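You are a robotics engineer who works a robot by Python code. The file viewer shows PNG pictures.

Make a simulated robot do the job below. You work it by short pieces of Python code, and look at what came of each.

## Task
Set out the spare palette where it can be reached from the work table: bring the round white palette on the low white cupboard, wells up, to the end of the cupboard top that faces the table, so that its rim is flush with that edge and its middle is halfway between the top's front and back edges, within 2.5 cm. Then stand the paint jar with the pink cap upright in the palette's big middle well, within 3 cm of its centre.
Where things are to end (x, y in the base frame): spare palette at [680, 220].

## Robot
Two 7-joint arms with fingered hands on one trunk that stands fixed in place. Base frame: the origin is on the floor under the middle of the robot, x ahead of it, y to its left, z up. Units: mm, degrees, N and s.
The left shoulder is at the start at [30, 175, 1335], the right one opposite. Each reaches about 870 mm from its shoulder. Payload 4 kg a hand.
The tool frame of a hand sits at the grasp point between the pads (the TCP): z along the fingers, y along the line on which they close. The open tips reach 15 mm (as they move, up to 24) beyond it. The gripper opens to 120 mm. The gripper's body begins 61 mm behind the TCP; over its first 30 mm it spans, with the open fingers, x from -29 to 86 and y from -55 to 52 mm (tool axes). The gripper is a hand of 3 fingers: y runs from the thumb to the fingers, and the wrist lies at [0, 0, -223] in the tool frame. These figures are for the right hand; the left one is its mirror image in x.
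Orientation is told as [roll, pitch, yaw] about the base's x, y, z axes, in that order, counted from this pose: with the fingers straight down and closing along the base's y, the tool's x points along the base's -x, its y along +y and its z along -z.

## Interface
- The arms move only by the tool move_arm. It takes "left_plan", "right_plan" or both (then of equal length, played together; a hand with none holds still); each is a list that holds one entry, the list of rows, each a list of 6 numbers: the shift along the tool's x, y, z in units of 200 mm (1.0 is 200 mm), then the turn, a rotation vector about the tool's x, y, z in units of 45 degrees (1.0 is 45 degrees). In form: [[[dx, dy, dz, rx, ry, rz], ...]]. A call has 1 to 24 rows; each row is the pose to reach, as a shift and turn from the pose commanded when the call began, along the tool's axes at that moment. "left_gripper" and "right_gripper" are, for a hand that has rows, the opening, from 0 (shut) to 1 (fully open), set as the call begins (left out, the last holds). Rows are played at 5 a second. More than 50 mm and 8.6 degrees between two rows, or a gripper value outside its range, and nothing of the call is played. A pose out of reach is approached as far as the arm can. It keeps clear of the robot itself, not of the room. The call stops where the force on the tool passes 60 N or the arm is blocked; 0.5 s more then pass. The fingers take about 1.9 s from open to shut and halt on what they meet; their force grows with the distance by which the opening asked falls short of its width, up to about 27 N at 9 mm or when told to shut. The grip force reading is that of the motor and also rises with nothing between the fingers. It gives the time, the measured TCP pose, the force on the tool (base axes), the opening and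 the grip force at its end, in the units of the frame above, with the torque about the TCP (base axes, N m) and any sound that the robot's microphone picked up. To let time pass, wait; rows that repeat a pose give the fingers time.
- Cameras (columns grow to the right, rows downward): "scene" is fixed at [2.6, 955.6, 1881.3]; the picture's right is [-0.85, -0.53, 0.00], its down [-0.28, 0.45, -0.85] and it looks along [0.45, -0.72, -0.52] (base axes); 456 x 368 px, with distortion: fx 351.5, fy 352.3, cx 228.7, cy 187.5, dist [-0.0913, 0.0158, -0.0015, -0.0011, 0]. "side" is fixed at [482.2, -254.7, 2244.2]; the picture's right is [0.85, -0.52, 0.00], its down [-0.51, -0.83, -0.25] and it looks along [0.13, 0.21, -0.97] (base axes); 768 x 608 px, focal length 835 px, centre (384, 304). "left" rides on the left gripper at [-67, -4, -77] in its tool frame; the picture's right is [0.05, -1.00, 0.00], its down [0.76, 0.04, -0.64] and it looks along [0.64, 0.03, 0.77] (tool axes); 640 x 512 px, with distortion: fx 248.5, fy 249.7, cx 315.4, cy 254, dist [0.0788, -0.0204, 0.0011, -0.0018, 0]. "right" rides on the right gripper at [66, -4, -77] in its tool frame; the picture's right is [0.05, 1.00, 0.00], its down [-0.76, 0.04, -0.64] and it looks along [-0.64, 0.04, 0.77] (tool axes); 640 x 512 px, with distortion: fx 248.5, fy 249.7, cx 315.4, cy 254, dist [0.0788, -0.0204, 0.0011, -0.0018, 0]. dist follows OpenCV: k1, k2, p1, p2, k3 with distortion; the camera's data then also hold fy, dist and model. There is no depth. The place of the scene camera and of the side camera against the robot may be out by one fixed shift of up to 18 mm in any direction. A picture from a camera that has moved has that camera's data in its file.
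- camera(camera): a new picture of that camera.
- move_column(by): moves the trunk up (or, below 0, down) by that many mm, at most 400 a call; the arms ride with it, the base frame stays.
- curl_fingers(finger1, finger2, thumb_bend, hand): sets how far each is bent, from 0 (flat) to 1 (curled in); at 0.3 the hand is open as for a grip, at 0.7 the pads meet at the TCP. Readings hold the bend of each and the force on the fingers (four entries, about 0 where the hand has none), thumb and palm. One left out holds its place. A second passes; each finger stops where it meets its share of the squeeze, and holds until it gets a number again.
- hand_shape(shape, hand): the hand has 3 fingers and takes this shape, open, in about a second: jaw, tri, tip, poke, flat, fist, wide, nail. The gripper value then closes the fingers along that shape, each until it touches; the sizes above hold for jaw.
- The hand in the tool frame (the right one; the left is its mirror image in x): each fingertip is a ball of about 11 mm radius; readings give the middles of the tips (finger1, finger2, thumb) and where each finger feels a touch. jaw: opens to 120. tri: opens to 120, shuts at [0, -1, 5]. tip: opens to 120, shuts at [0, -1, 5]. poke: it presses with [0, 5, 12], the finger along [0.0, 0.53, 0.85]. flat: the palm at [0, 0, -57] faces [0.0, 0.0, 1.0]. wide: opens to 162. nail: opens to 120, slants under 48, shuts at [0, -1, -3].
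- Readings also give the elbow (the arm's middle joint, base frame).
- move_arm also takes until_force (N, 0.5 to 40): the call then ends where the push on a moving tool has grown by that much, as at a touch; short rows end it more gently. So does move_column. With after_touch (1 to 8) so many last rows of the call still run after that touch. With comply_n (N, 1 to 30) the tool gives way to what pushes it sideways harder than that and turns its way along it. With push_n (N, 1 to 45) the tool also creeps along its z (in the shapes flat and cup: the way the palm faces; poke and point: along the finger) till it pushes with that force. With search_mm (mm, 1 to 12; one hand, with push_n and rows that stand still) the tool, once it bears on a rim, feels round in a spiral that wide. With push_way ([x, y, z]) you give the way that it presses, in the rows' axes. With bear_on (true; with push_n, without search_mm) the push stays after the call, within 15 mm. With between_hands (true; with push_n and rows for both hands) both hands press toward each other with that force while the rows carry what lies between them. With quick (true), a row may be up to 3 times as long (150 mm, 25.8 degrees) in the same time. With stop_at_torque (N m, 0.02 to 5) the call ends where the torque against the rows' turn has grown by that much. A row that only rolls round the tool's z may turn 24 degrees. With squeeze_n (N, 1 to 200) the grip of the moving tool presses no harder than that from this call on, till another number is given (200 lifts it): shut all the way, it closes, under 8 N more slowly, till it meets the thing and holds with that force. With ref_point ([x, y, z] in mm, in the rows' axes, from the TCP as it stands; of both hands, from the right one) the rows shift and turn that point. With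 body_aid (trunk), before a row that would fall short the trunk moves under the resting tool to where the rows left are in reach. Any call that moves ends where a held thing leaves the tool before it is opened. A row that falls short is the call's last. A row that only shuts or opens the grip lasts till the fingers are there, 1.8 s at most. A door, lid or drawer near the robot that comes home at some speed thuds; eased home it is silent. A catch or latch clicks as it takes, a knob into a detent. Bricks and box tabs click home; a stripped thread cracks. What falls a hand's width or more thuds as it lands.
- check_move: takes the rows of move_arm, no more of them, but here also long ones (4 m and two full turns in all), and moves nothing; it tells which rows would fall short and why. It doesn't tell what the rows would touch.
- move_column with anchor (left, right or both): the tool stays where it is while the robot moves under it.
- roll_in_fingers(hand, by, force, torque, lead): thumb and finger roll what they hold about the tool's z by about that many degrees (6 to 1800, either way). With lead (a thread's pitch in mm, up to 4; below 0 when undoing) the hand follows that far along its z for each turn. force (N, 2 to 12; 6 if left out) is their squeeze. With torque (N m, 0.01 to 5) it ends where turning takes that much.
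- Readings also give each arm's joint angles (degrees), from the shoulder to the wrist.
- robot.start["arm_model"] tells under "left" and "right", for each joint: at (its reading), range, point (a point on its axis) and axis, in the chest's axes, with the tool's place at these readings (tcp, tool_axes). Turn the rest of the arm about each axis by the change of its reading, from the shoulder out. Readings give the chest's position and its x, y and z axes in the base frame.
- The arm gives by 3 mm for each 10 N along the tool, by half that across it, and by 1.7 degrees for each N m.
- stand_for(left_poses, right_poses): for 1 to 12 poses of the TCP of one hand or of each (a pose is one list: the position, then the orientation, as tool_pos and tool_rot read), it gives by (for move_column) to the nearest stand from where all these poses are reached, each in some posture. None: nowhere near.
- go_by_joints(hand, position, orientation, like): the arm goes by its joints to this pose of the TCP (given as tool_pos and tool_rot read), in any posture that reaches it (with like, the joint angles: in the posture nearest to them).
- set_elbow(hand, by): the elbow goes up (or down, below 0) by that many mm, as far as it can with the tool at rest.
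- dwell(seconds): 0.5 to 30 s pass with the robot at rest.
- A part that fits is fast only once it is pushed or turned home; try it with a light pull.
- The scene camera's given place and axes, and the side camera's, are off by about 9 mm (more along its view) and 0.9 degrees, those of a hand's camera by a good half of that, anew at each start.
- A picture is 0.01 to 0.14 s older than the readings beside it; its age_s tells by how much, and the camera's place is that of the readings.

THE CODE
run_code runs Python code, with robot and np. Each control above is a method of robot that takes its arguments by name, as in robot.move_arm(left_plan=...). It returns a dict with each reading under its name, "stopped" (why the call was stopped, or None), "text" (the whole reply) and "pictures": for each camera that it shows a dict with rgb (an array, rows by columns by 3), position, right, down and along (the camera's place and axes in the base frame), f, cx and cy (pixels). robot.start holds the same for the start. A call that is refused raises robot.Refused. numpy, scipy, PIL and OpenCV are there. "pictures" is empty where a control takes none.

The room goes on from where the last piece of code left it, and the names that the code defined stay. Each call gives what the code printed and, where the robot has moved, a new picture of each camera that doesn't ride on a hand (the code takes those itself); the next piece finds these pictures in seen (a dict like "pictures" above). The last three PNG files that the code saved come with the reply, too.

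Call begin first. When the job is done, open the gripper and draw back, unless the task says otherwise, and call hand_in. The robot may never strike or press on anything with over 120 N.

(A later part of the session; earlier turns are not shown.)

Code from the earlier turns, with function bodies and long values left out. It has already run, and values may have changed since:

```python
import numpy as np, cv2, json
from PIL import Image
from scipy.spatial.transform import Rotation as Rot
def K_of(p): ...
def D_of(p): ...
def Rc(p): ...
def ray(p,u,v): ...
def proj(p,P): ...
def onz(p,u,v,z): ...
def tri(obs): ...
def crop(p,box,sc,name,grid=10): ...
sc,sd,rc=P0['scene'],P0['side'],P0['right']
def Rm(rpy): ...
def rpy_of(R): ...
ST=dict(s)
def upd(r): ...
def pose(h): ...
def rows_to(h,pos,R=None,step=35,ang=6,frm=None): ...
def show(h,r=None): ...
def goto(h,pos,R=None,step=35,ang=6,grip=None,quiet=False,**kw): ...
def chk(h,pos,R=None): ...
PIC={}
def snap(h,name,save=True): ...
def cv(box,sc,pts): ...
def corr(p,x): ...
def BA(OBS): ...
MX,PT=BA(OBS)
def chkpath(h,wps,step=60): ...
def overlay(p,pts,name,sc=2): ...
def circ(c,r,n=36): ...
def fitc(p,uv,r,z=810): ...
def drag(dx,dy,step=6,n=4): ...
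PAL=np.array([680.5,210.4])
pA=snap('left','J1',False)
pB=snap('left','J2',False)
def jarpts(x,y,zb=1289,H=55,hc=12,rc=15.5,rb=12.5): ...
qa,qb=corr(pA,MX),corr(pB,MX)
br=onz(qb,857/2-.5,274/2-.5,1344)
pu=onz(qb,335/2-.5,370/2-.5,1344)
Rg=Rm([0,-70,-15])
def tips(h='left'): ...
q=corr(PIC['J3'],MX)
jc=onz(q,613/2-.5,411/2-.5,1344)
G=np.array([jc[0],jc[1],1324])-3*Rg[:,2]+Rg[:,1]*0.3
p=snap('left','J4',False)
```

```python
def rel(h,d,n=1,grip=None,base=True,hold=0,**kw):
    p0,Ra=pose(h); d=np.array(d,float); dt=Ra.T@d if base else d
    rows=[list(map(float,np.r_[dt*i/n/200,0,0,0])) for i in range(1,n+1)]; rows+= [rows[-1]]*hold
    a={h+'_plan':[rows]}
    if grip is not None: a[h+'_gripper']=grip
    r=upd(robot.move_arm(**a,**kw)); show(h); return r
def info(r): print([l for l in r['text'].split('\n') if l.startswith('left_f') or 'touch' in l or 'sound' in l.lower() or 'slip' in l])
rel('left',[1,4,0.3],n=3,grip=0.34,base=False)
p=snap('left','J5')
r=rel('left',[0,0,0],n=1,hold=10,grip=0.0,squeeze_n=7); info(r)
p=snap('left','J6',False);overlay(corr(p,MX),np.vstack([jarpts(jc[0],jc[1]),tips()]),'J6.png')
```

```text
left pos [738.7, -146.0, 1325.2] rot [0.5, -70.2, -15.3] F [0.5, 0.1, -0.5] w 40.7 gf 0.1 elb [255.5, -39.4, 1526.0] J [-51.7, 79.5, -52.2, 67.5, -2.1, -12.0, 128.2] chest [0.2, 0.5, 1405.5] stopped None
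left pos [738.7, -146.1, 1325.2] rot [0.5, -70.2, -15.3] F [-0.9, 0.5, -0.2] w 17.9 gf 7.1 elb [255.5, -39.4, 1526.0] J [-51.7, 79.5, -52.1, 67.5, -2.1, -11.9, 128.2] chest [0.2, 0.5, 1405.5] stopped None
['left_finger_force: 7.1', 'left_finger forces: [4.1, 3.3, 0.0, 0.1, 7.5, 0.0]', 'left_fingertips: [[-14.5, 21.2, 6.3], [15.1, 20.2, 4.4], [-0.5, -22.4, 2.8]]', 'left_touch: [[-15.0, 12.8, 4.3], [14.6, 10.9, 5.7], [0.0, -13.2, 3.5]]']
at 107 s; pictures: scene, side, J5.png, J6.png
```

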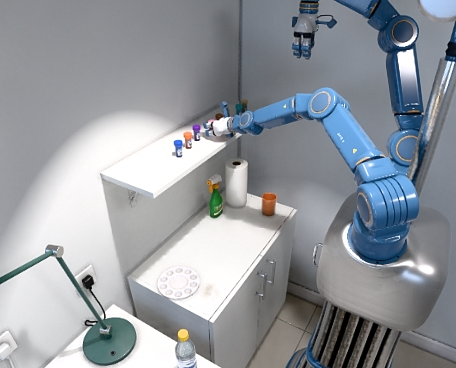

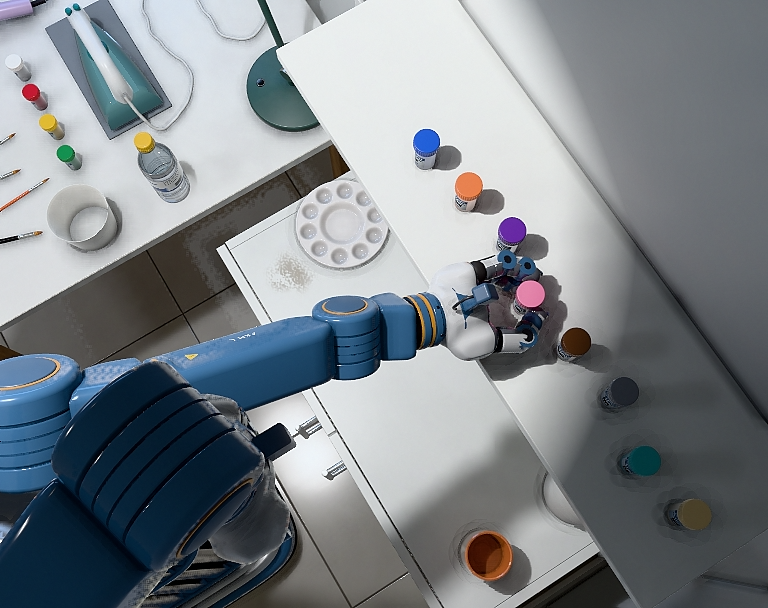

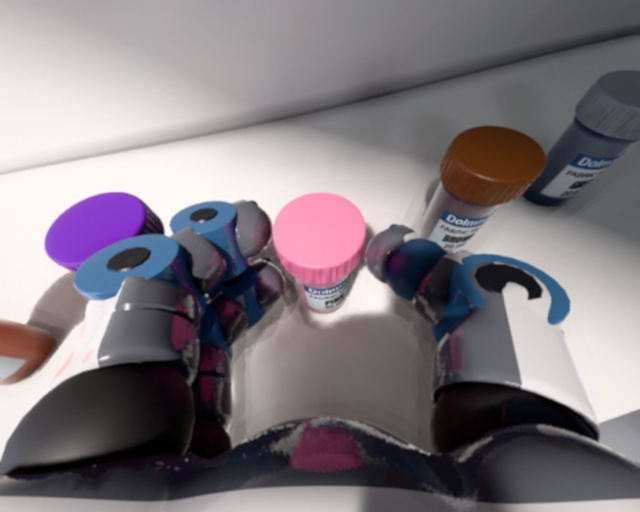

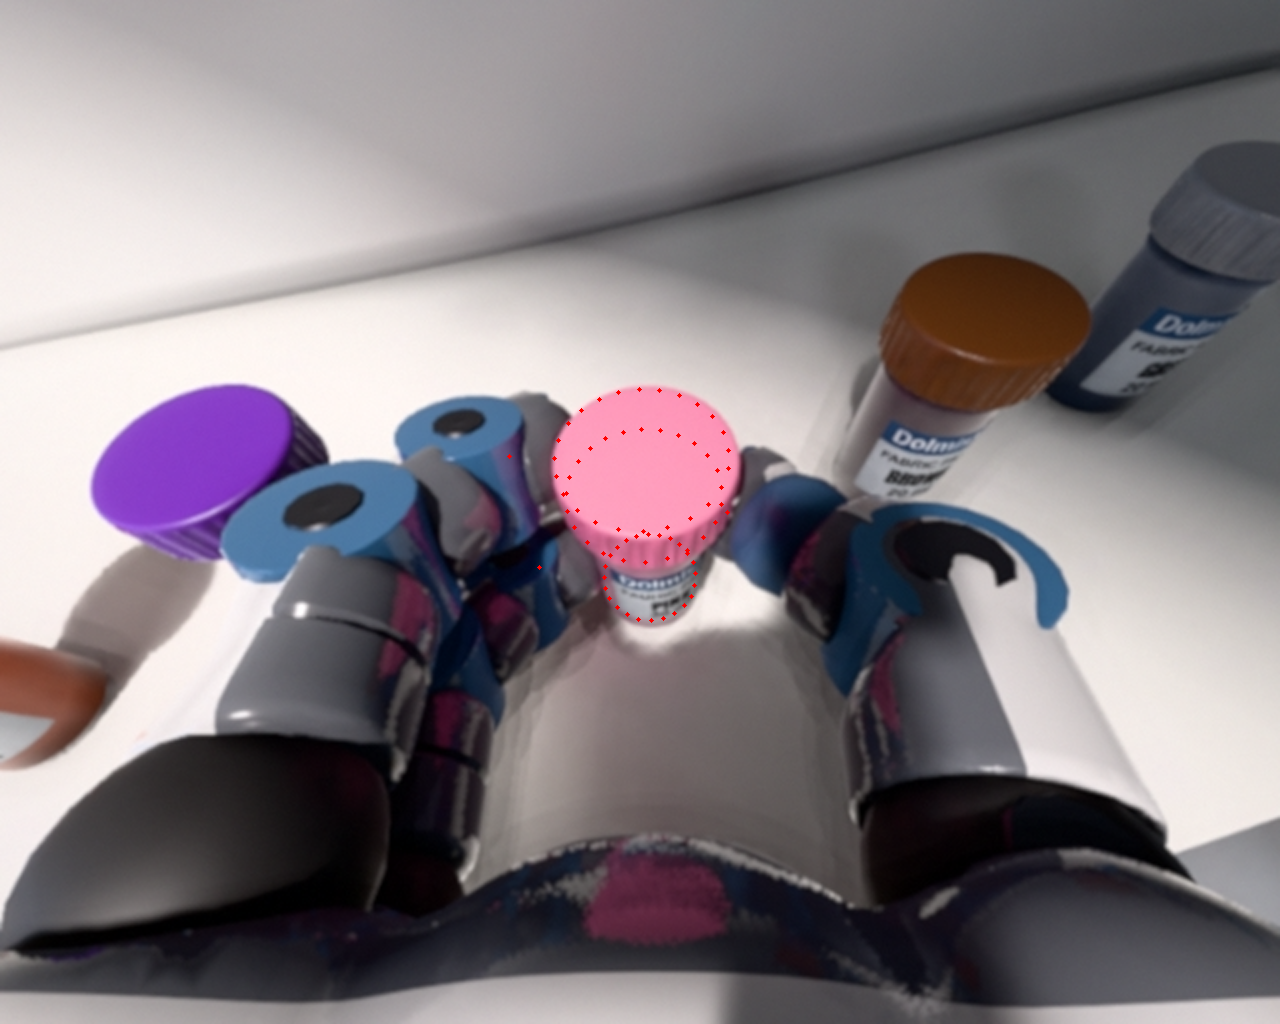

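```python
GP,GR=pose('left')
JT=(jarpts(jc[0],jc[1])-GP)@GR   # jar outline in tool frame
JB=GR.T@(np.array([jc[0],jc[1],1289])-GP);print(JB)
r=rel('left',[0,0,30],n=6,hold=2); info(r)
def jover(name):
    p=snap('left',name,False);p0,Ra=pose('left');overlay(corr(p,MX),p0+JT@Ra.T,name+'.png');return p
jover('J7')
```

```text
[32.49390267 -5.26139051 16.56670984]
left pos [739.1, -146.6, 1354.9] rot [0.4, -70.2, -15.2] F [0.4, -0.6, -0.2] w 18.3 gf 6.8 elb [257.4, -28.8, 1542.1] J [-51.6, 75.7, -50.3, 67.0, -3.9, -9.2, 126.5] chest [0.3, 0.6, 1405.5] stopped None
['left_finger_force: 6.8', 'left_finger forces: [4.5, 3.4, 0.1, 0.1, 7.8, 0.0]', 'left_fingertips: [[-14.5, 21.2, 6.3], [15.1, 20.2, 4.4], [-0.5, -22.4, 2.8]]', 'left_touch: [[-14.6, 12.0, 4.3], [14.8, 10.9, 5.9], [0.0, -12.8, 2.8]]']
at 109 s; pictures: scene, side, J7.png
```

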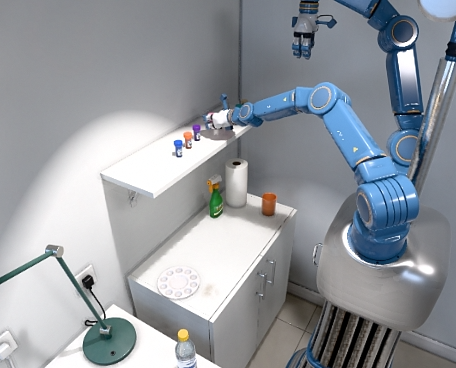

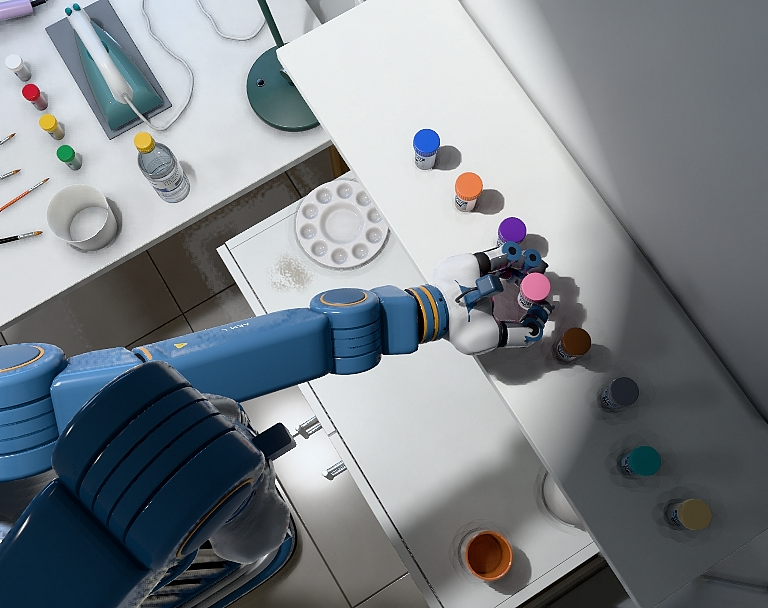

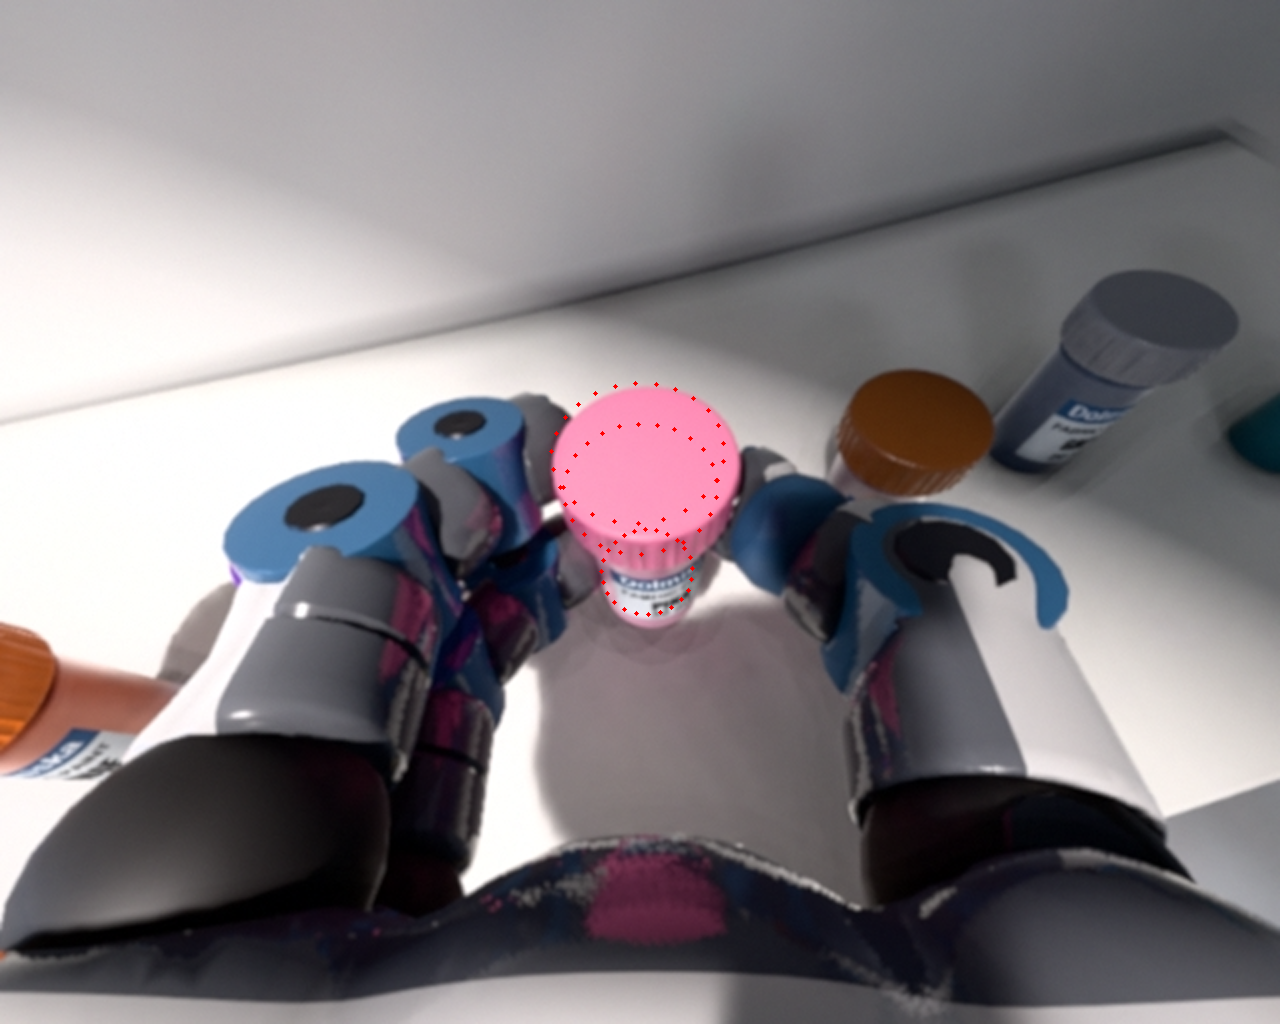

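```python
r=goto('left',[590,-100,1360],Rg,step=18); info(r)
chkpath('left',[([595,60,1350],[0,-70,-12]),([675,215,1310],[0,-70,-5]),([675,215,1280],[0,-70,-5])])
p=jover('J8')
```

```text
left pos [591.8, -101.3, 1359.9] rot [0.5, -70.2, -15.3] F [-0.1, 0.5, 0.0] w 18.3 gf 7.4 elb [139.7, -57.0, 1622.5] J [-75.2, 65.5, -59.6, 111.0, -0.4, -29.2, 127.6] chest [0.2, 0.5, 1405.9] stopped None
['left_finger_force: 7.4', 'left_finger forces: [4.5, 3.3, 0.0, 0.1, 7.7, 0.1]', 'left_fingertips: [[-14.5, 21.2, 6.3], [15.1, 20.2, 4.4], [-0.5, -22.4, 2.8]]', 'left_touch: [[-13.7, 12.7, 3.4], [14.7, 10.8, 4.8], [0.3, -12.9, 3.0]]']
7 every row is in reach
left fingertips at the last pose, as now bent (base frame): [[687.0, 236.0, 1292.0], [676.0, 236.0, 1264.0], [675.0, 194.0, 1279.0]]
at 111 s; pictures: scene, side, J8.png
```

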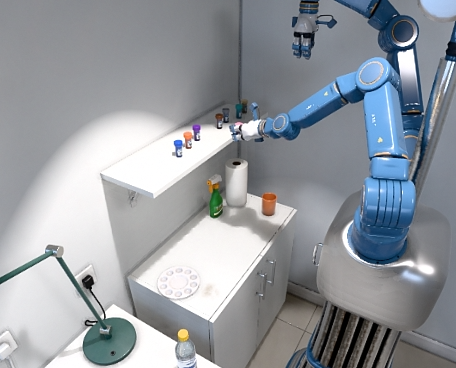

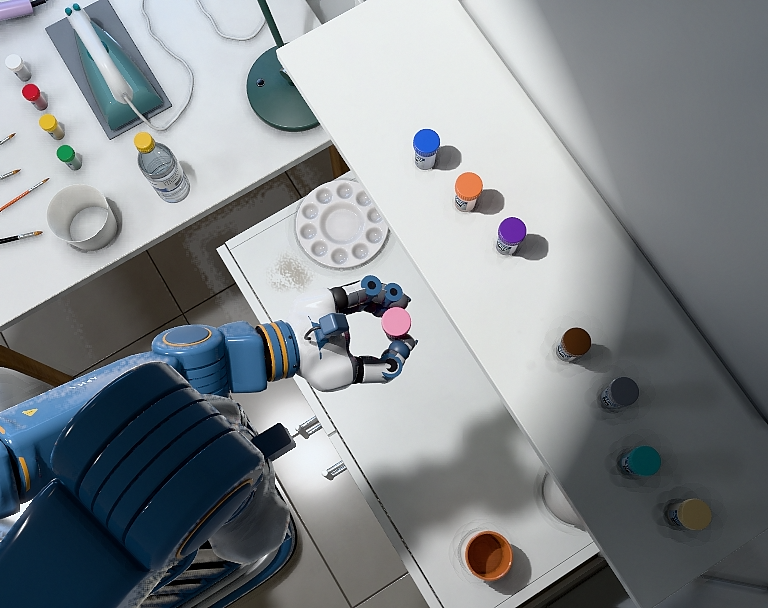

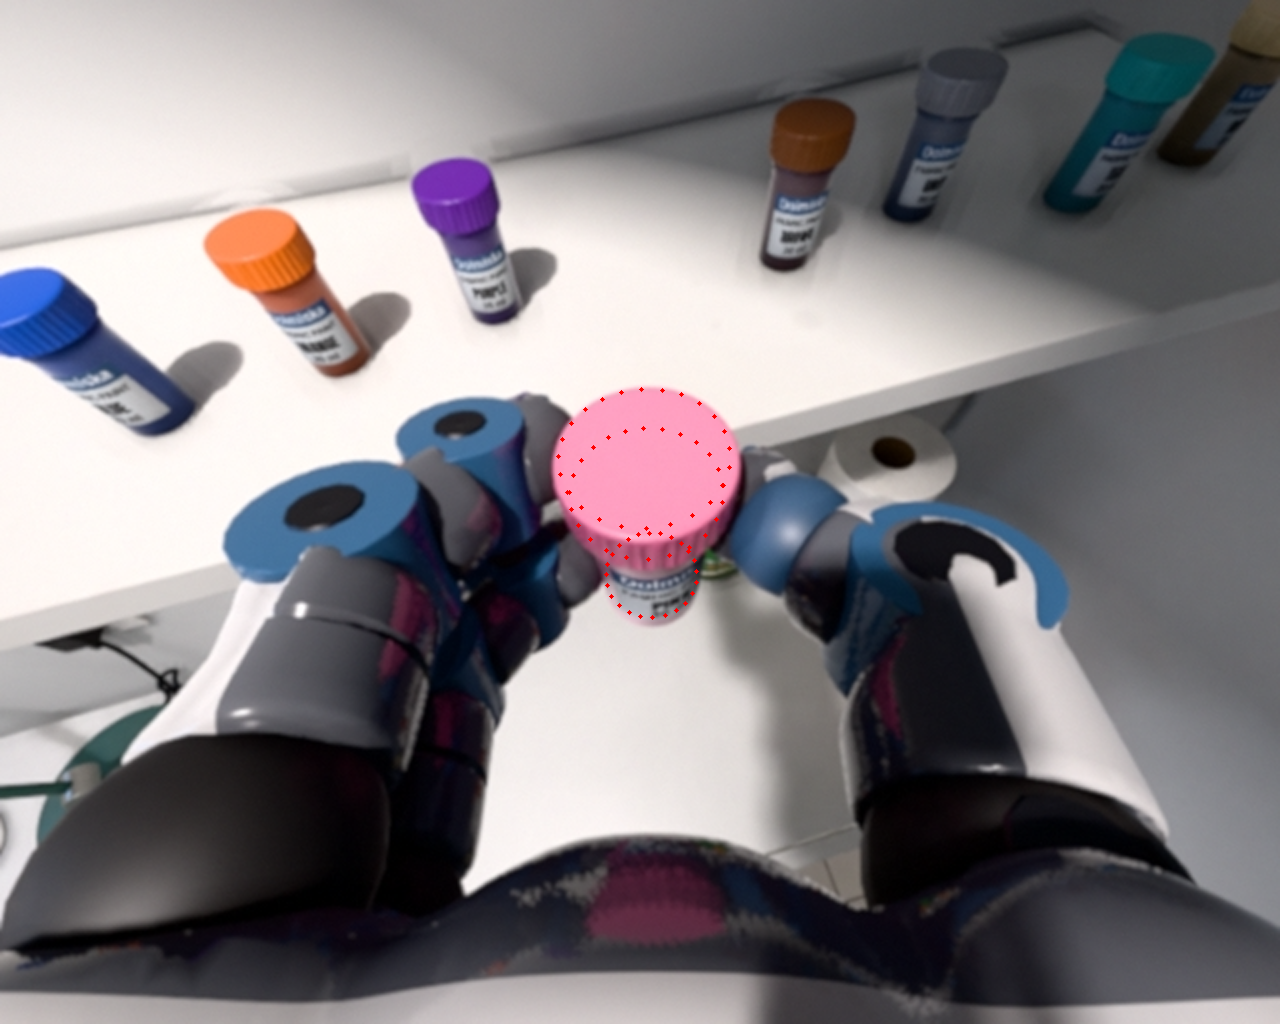

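```python
r=upd(robot.move_column(by=-400)); show('left'); info(r)
Rp=Rot.from_euler('z',10,degrees=True).as_matrix()@GR
T=np.r_[PAL,803]-Rp@JB; print(T,rpy_of(Rp))
if not r['stopped']:
    r=goto('left',[665,100,930],Rp,step=18); info(r)
if not r['stopped']:
    r=goto('left',T+[0,0,55],Rp,step=15); info(r)
p=snap('left','J9',False);p0,Ra=pose('left');cc=np.r_[PAL,810]
overlay(corr(p,MX),np.vstack([p0+JT@Ra.T,circ(cc,85),circ(cc,40)]),'J9.png')
```

```text
left pos [591.6, -100.9, 961.2] rot [0.5, -70.2, -15.3] F [-1.1, -0.6, -1.3] w 17.9 gf 7.5 elb [142.1, -59.6, 1220.9] J [-75.1, 65.4, -59.6, 110.9, -0.6, -29.1, 127.8] chest [0.5, 0.2, 1006.0] stopped None
['left_finger_force: 7.5', 'left_finger forces: [4.3, 3.7, 0.0, 0.0, 8.0, 0.0]', 'left_fingertips: [[-14.5, 21.2, 6.3], [15.3, 18.9, 4.8], [0.3, -22.6, 4.5]]', 'left_touch: [[-15.0, 12.8, 4.3], [15.3, 11.7, 6.3], [0.1, -13.3, 2.6]]']
[676.36940238 215.92177317 839.2       ] [  0.5 -70.2  -5.3]
left pos [664.9, 99.3, 928.4] rot [0.2, -69.9, -5.3] F [0.7, -1.4, -0.7] w 17.9 gf 7.5 elb [247.1, 20.1, 1210.6] J [-50.8, 62.3, -61.2, 109.2, -12.7, -39.6, 130.0] chest [0.8, 0.5, 1005.5] stopped None
['left_finger_force: 7.5', 'left_finger forces: [4.3, 3.6, 0.0, 0.0, 7.9, 0.1]', 'left_fingertips: [[-14.5, 21.2, 6.3], [15.3, 18.9, 4.8], [0.3, -22.6, 4.5]]', 'left_touch: [[-14.5, 11.5, 4.2], [15.3, 10.5, 6.1], [-0.1, -12.6, 2.4]]']
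left pos [675.8, 216.2, 894.0] rot [0.8, -70.3, -5.5] F [0.2, -0.1, -0.5] w 18.6 gf 7.1 elb [298.2, 90.0, 1188.6] J [-33.9, 62.1, -61.3, 106.1, -23.5, -50.6, 132.3] chest [1.5, 0.7, 1005.0] stopped None
['left_finger_force: 7.1', 'left_finger forces: [4.2, 3.8, 0.0, 0.0, 8.1, 0.0]', 'left_fingertips: [[-16.0, 21.6, 6.5], [15.3, 18.9, 4.8], [-0.4, -21.7, 3.0]]', 'left_touch: [[-14.6, 11.8, 2.9], [14.8, 11.8, 5.4], [0.0, -12.7, 2.8]]']
at 123 s; pictures: scene, side, J9.png
```

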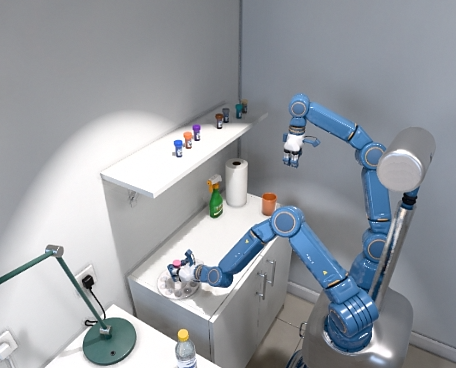

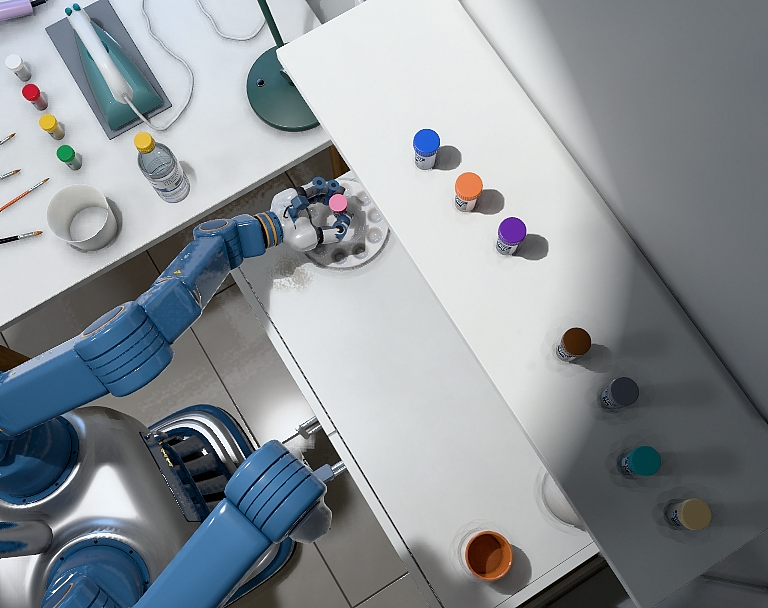

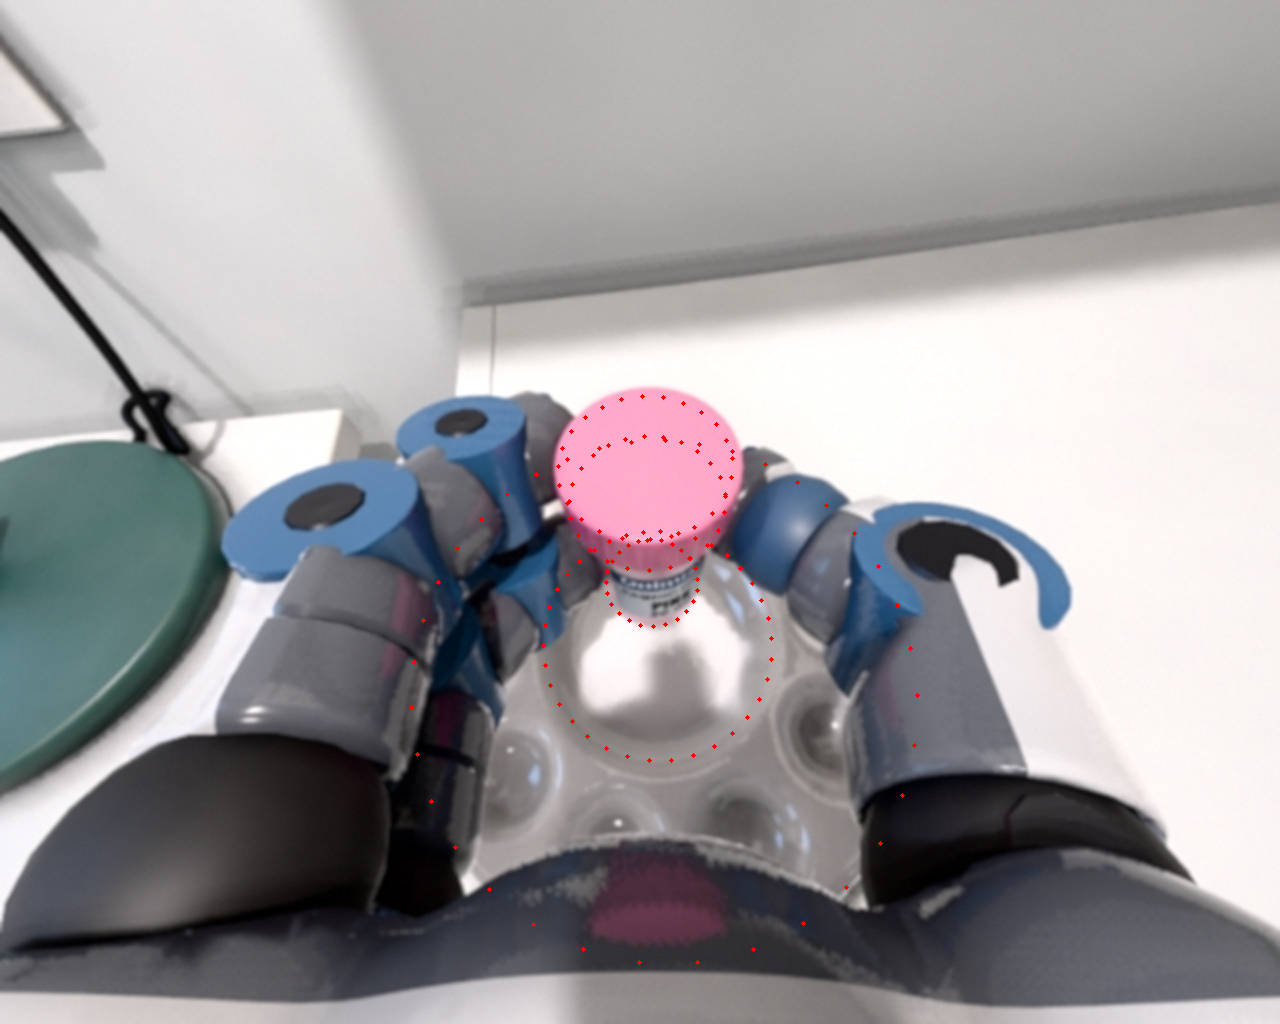

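```python
p0,Ra=pose('left')
r=rel('left',T+[0,0,14]-p0,n=8,until_force=3); info(r)
if not r['stopped']:
    r=rel('left',[0,0,-22],n=20,until_force=1.8); info(r)
r=upd(robot.dwell(seconds=1)); show('left'); info(r); print(r['left_wrist_torque'])
p=snap('left','J10',False);p0,Ra=pose('left');print('jar base',p0+Ra@JB)
overlay(corr(p,MX),np.vstack([p0+JT@Ra.T,circ(cc,85),circ(cc,40)]),'J10.png')
```

```text
left pos [676.3, 217.0, 855.5] rot [0.7, -70.1, -5.4] F [-0.3, -0.3, 0.4] w 19.5 gf 6.8 elb [315.9, 87.9, 1157.9] J [-30.7, 67.3, -58.8, 104.9, -18.9, -54.1, 130.2] chest [1.0, -0.4, 1006.0] stopped None
['left_finger_force: 6.8', 'left_finger forces: [4.8, 3.5, 0.0, 0.0, 8.2, 0.0]', 'left_fingertips: [[-15.1, 20.4, 5.1], [16.1, 18.8, 5.0], [-0.4, -21.7, 3.0]]', 'left_touch: [[-13.6, 13.0, 3.3], [15.3, 10.9, 5.0], [0.5, -12.9, 1.3]]']
left pos [677.0, 215.4, 836.0] rot [0.7, -70.1, -5.5] F [0.8, -0.2, 1.6] w 18.8 gf 7.3 elb [321.5, 83.9, 1145.4] J [-29.4, 69.7, -58.0, 103.9, -17.2, -55.4, 129.7] chest [1.0, -0.4, 1006.3] stopped stopped in row 19 (left hand): the force on the tool changed by as much as was asked; the commanded pose now lies on the row's line, as far along as the tool got
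['left_finger_force: 7.3', 'left_finger forces: [4.7, 3.1, 0.0, 0.0, 7.7, 0.1]', 'left_fingertips: [[-15.1, 20.4, 5.1], [16.1, 18.8, 5.0], [0.3, -24.0, 4.2]]', 'left_touch: [[-14.4, 12.3, 2.7], [15.5, 10.9, 5.6], [-0.4, -13.7, 2.9]]']
left pos [675.4, 215.9, 836.9] rot [0.7, -70.1, -5.4] F [0.3, -0.3, 0.5] w 18.5 gf 6.7 elb [321.5, 83.9, 1145.4] J [-29.4, 69.7, -58.0, 104.0, -17.2, -55.5, 129.7] chest [0.9, -0.4, 1006.3] stopped None
['left_finger_force: 6.7', 'left_finger forces: [4.8, 3.1, 0.0, 0.0, 7.9, 0.1]', 'left_fingertips: [[-15.1, 20.4, 5.1], [16.1, 18.8, 5.0], [0.3, -24.0, 4.2]]', 'left_touch: [[-14.1, 11.7, 3.5], [15.3, 10.7, 6.0], [-0.3, -12.7, 3.0]]']
[0.0, 0.0, -0.02]
jar base [679.48013107 210.43316138 800.68594166]
at 130 s; pictures: scene, side, J10.png
```

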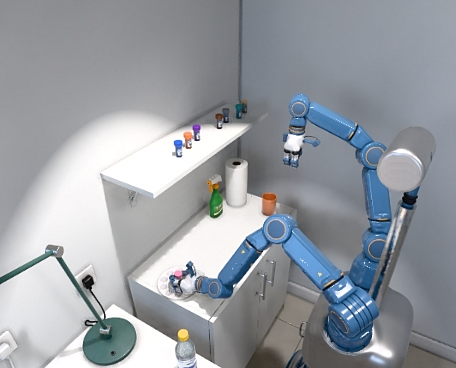

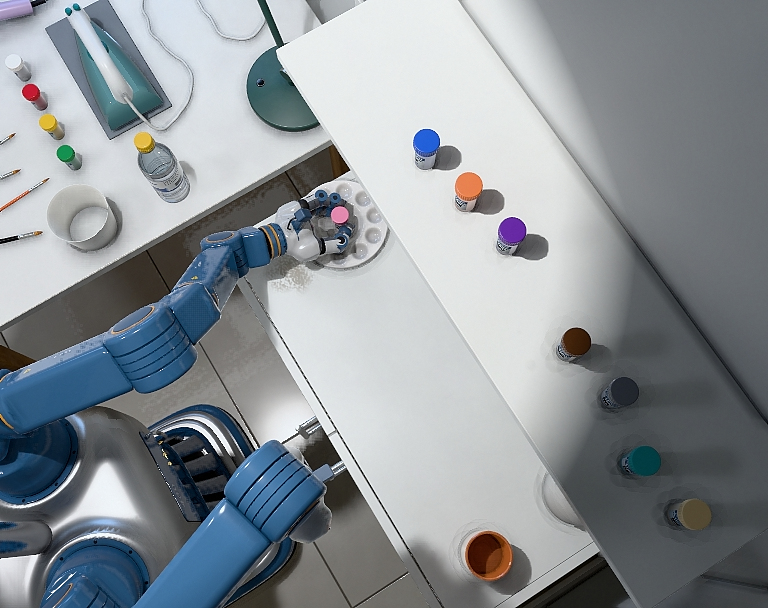

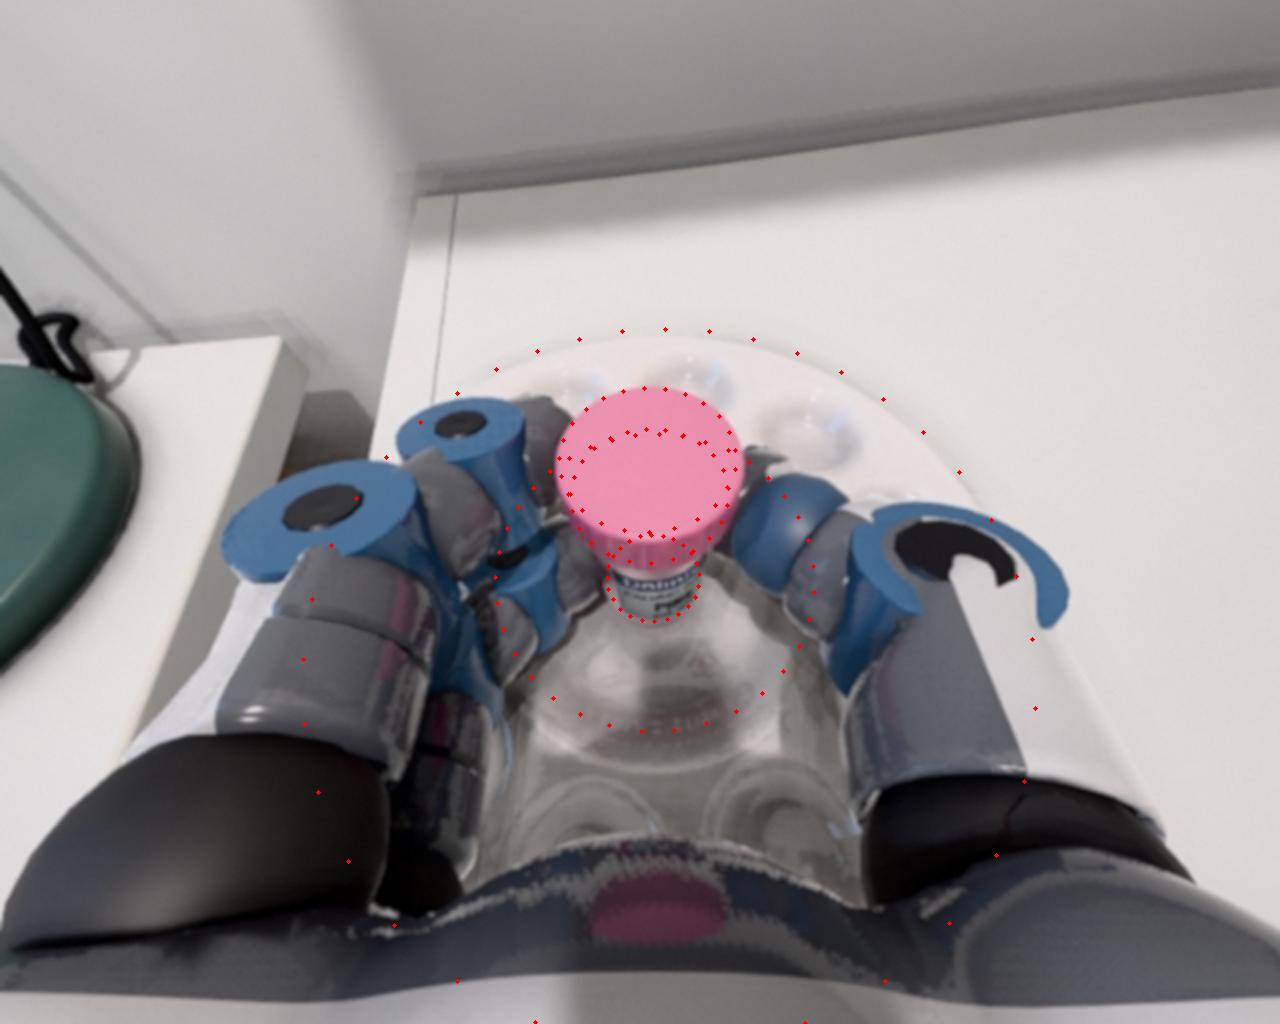

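```python
r=rel('left',[0,0,0],n=1,hold=3,grip=0.24); info(r)
r=rel('left',[0,0,0],n=1,hold=3,grip=0.42); info(r)
p=snap('left','J11')
```

```text
left pos [675.5, 215.9, 836.6] rot [0.7, -70.1, -5.5] F [-0.3, 0.1, 0.3] w 28.0 gf 0.1 elb [321.5, 83.9, 1145.4] J [-29.4, 69.7, -58.0, 104.0, -17.2, -55.5, 129.7] chest [1.0, -0.4, 1006.3] stopped None
['left_finger_force: 0.1', 'left_finger forces: [0.0, 0.0, 0.0, 0.0, 0.1, 0.0]', 'left_fingertips: [[-14.6, 25.0, 4.7], [15.2, 25.4, 3.9], [-1.0, -26.4, 3.5]]']
left pos [675.4, 215.8, 836.7] rot [0.8, -70.2, -5.6] F [0.1, -0.3, -0.2] w 50.3 gf 0.0 elb [321.5, 83.9, 1145.4] J [-29.4, 69.7, -58.0, 104.0, -17.2, -55.5, 129.7] chest [1.0, -0.4, 1006.3] stopped None
['left_finger_force: 0.0', 'left_finger forces: [0.1, 0.4, 0.0, 0.0, 0.0, 0.0]', 'left_fingertips: [[-14.9, 35.8, 4.7], [15.4, 36.1, 4.2], [0.5, -36.5, 2.8]]', 'left_touch: [-, [24.7, 38.8, 7.7], -]']
at 133 s; pictures: scene, side, J11.png
```

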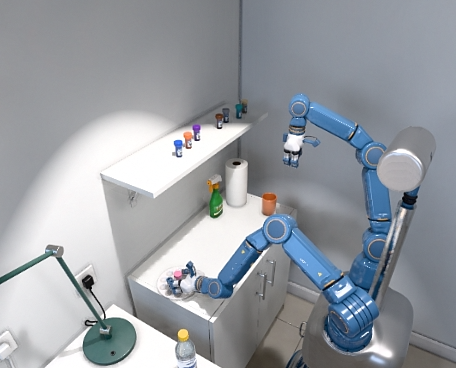

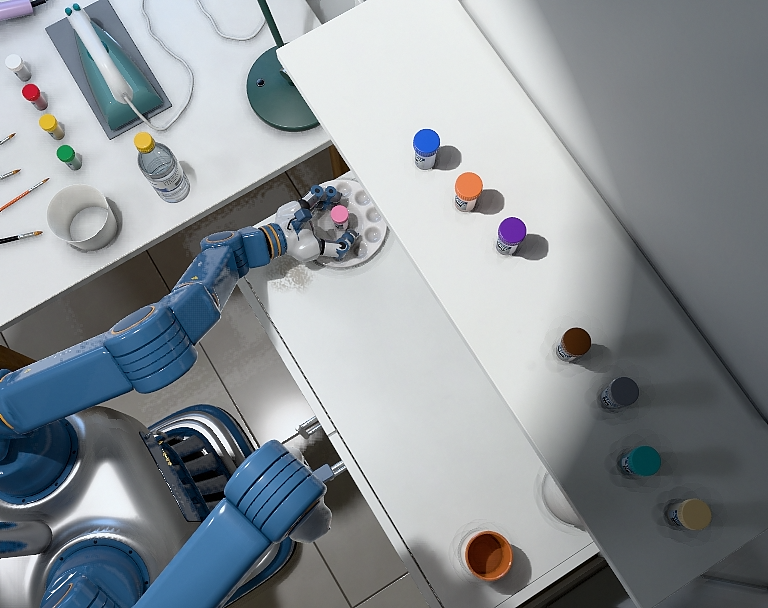

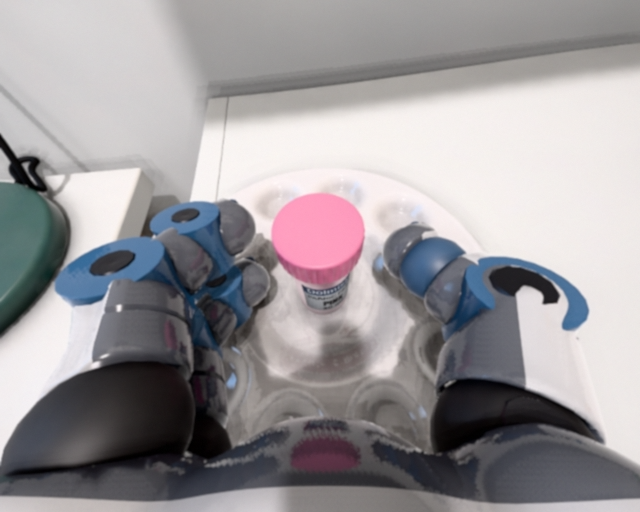

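```python
r=rel('left',[0,0,10],n=4); info(r)
r=rel('left',[-55,6,28],n=10); info(r)
goto('left',[600,225,930],[0,-62,-3],step=20,grip=1.0)
upd(robot.dwell(seconds=1.5))
pE=snap('left','E1',False)
goto('left',[640,255,980],[0,-48,0],step=20)
upd(robot.dwell(seconds=1))
pF=snap('left','E2',False)
crop(pE,(200,110,480,350),4,'a.png');crop(pF,(260,140,460,340),5,'b.png')
```

```text
left pos [677.1, 216.8, 846.6] rot [0.7, -70.2, -5.4] F [0.4, 0.2, -1.0] w 50.4 gf 0.1 elb [318.7, 87.9, 1148.9] J [-29.9, 68.3, -58.2, 104.3, -18.2, -54.5, 129.8] chest [1.0, -0.4, 1006.3] stopped None
['left_finger_force: 0.1', 'left_finger forces: [0.0, 0.0, 0.0, 0.0, 0.0, 0.0]', 'left_fingertips: [[-14.9, 35.8, 4.7], [15.4, 36.1, 4.2], [0.5, -36.5, 2.8]]']
left pos [620.8, 221.9, 874.6] rot [0.9, -70.3, -5.5] F [-0.2, 0.8, 0.0] w 50.4 gf 0.0 elb [295.2, 80.9, 1189.7] J [-35.2, 61.9, -61.8, 118.0, -20.3, -60.6, 127.4] chest [1.0, -0.4, 1006.5] stopped None
['left_finger_force: 0.0', 'left_finger forces: [0.0, 0.0, 0.1, 0.0, 0.0, 0.0]', 'left_fingertips: [[-14.9, 35.8, 4.7], [15.4, 36.1, 4.2], [0.5, -36.5, 2.8]]']
left pos [601.9, 224.1, 931.1] rot [-0.4, -61.9, -2.7] F [0.5, 0.6, -0.1] w 118.5 gf 0.1 elb [237.4, 101.7, 1256.0] J [-44.4, 48.8, -68.1, 120.5, -35.2, -43.1, 134.1] chest [1.2, -0.6, 1006.3] stopped None
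left pos [639.3, 254.9, 979.6] rot [0.5, -48.1, -0.3] F [0.7, -0.5, -0.8] w 119.1 gf 0.1 elb [203.6, 263.8, 1276.5] J [-5.5, 25.2, -12.6, 99.9, -45.7, 7.6, 120.2] chest [0.9, -0.8, 1005.8] stopped None
at 142 s; pictures: scene, side, a.png, b.png
```

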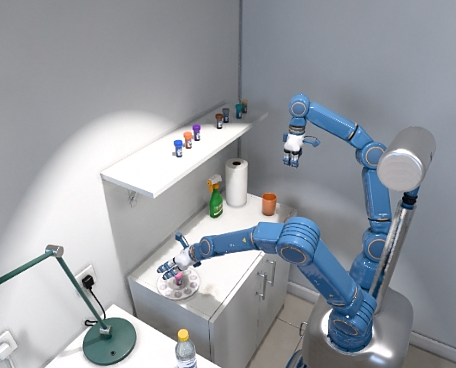

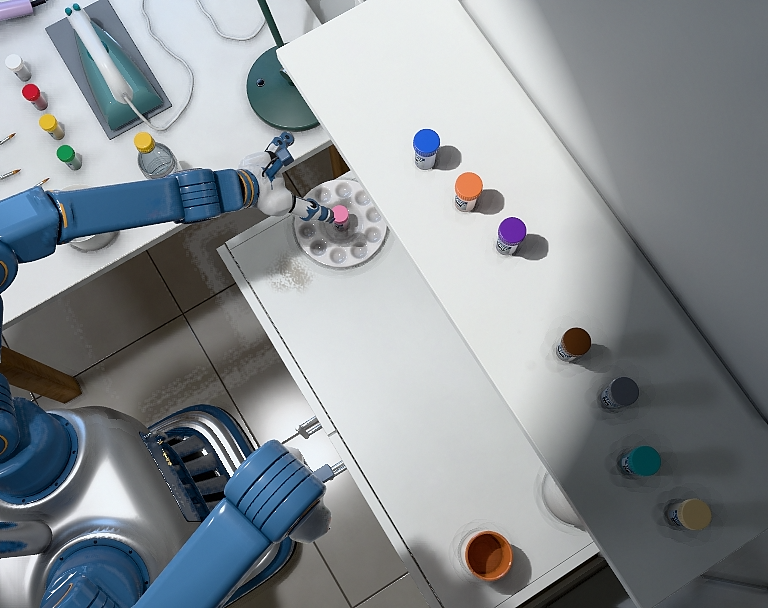

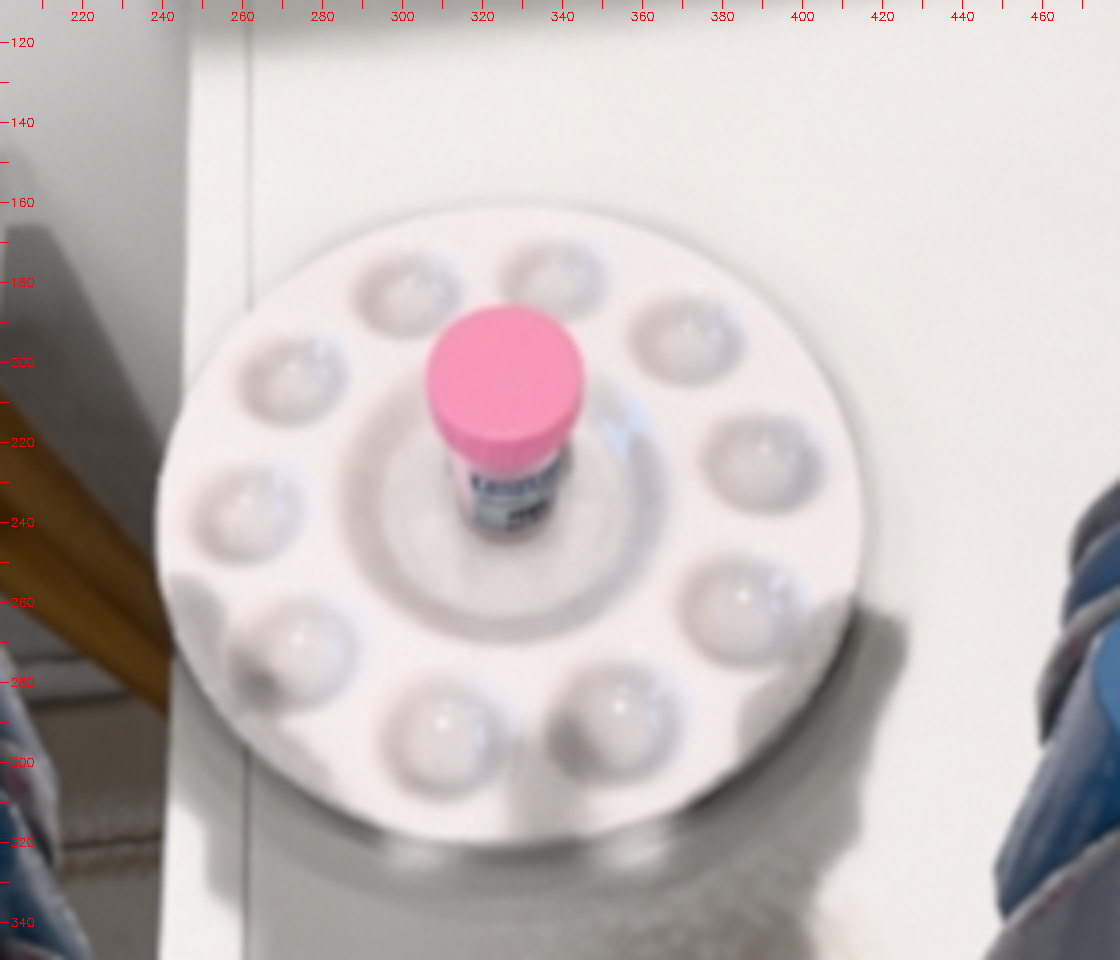

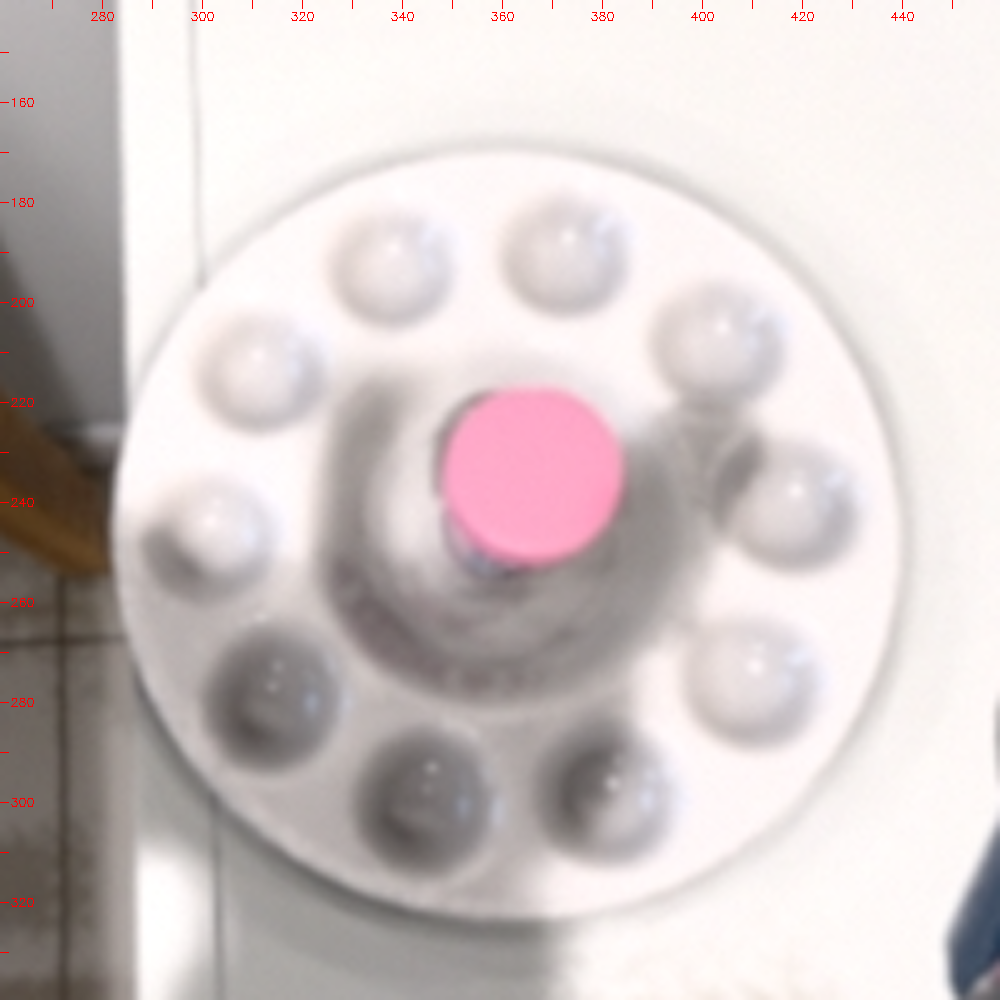

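```python
print('palette',fitc(pF,cv((260,140),5,[(207,540),(260,372),(392,267),(566,255),(718,345),(792,505),(752,682),(605,793),(427,803),(272,697)]),62.9)[0],
 fitc(pE,cv((200,110),4,[(246,513),(293,380),(407,294),(555,278),(688,340),(763,463),(740,611),(617,722),(445,738),(295,652)]),62.9)[0])
q=corr(pF,MX);print('edge',[onz(q,u,v,799).round(1) for u,v in cv((260,140),5,[(118,50),(126,380),(137,950)])])
print('cap',onz(q,*cv((260,140),5,[(533,476)])[0],857).round(1),onz(corr(pE,MX),*cv((200,110),4,[(505,372)])[0],857).round(1))
goto('left',[470,200,1080],[0,-40,0],step=25)
upd(robot.move_arm(right_plan=[[[0.]*6]*2],right_gripper=1.0))
upd(robot.dwell(seconds=3)); show('left'); show('right')
e=robot.camera(camera='scene')['pictures']['scene']
Image.fromarray(np.hstack([sc['rgb'][90:368,60:320],e['rgb'][90:368,60:320]])).resize((1560,834),Image.LANCZOS).save('cmp.png')
```

```text
palette [676.7 214.2] [678.4 212.9]
edge [array([798.1, 296.8, 799. ]), array([716.2, 296.9, 799. ]), array([587.5, 296.9, 799. ])]
cap [676.  213.3 857. ] [679.8 211.8 857. ]
left pos [469.4, 199.5, 1080.1] rot [-0.1, -40.2, 0.1] F [0.2, 0.5, 0.3] w 119.0 gf 0.1 elb [43.7, 292.7, 1319.2] J [-21.7, -4.8, -9.6, 119.9, -45.1, 34.6, 125.7] chest [0.3, -0.2, 1005.7] stopped None
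left pos [469.8, 199.8, 1080.0] rot [-0.1, -40.0, 0.2] F [-0.3, 0.2, -1.3] w 119.0 gf 0.0 elb [40.3, 292.9, 1322.8] J [-21.7, -4.7, -9.7, 119.8, -45.0, 34.6, 125.6] chest [0.3, -0.2, 1005.8] stopped None
right pos [401.8, -194.9, 1238.3] rot [0.1, 0.0, 0.0] F [-0.6, 0.9, 0.4] w 119.1 gf 0.1 elb [137.0, -254.3, 1314.0] J [-11.6, 13.4, 12.0, 61.1, -22.9, 112.5, -74.1] chest [0.3, -0.2, 1005.8] stopped None
at 149 s; pictures: scene, side, cmp.png
```

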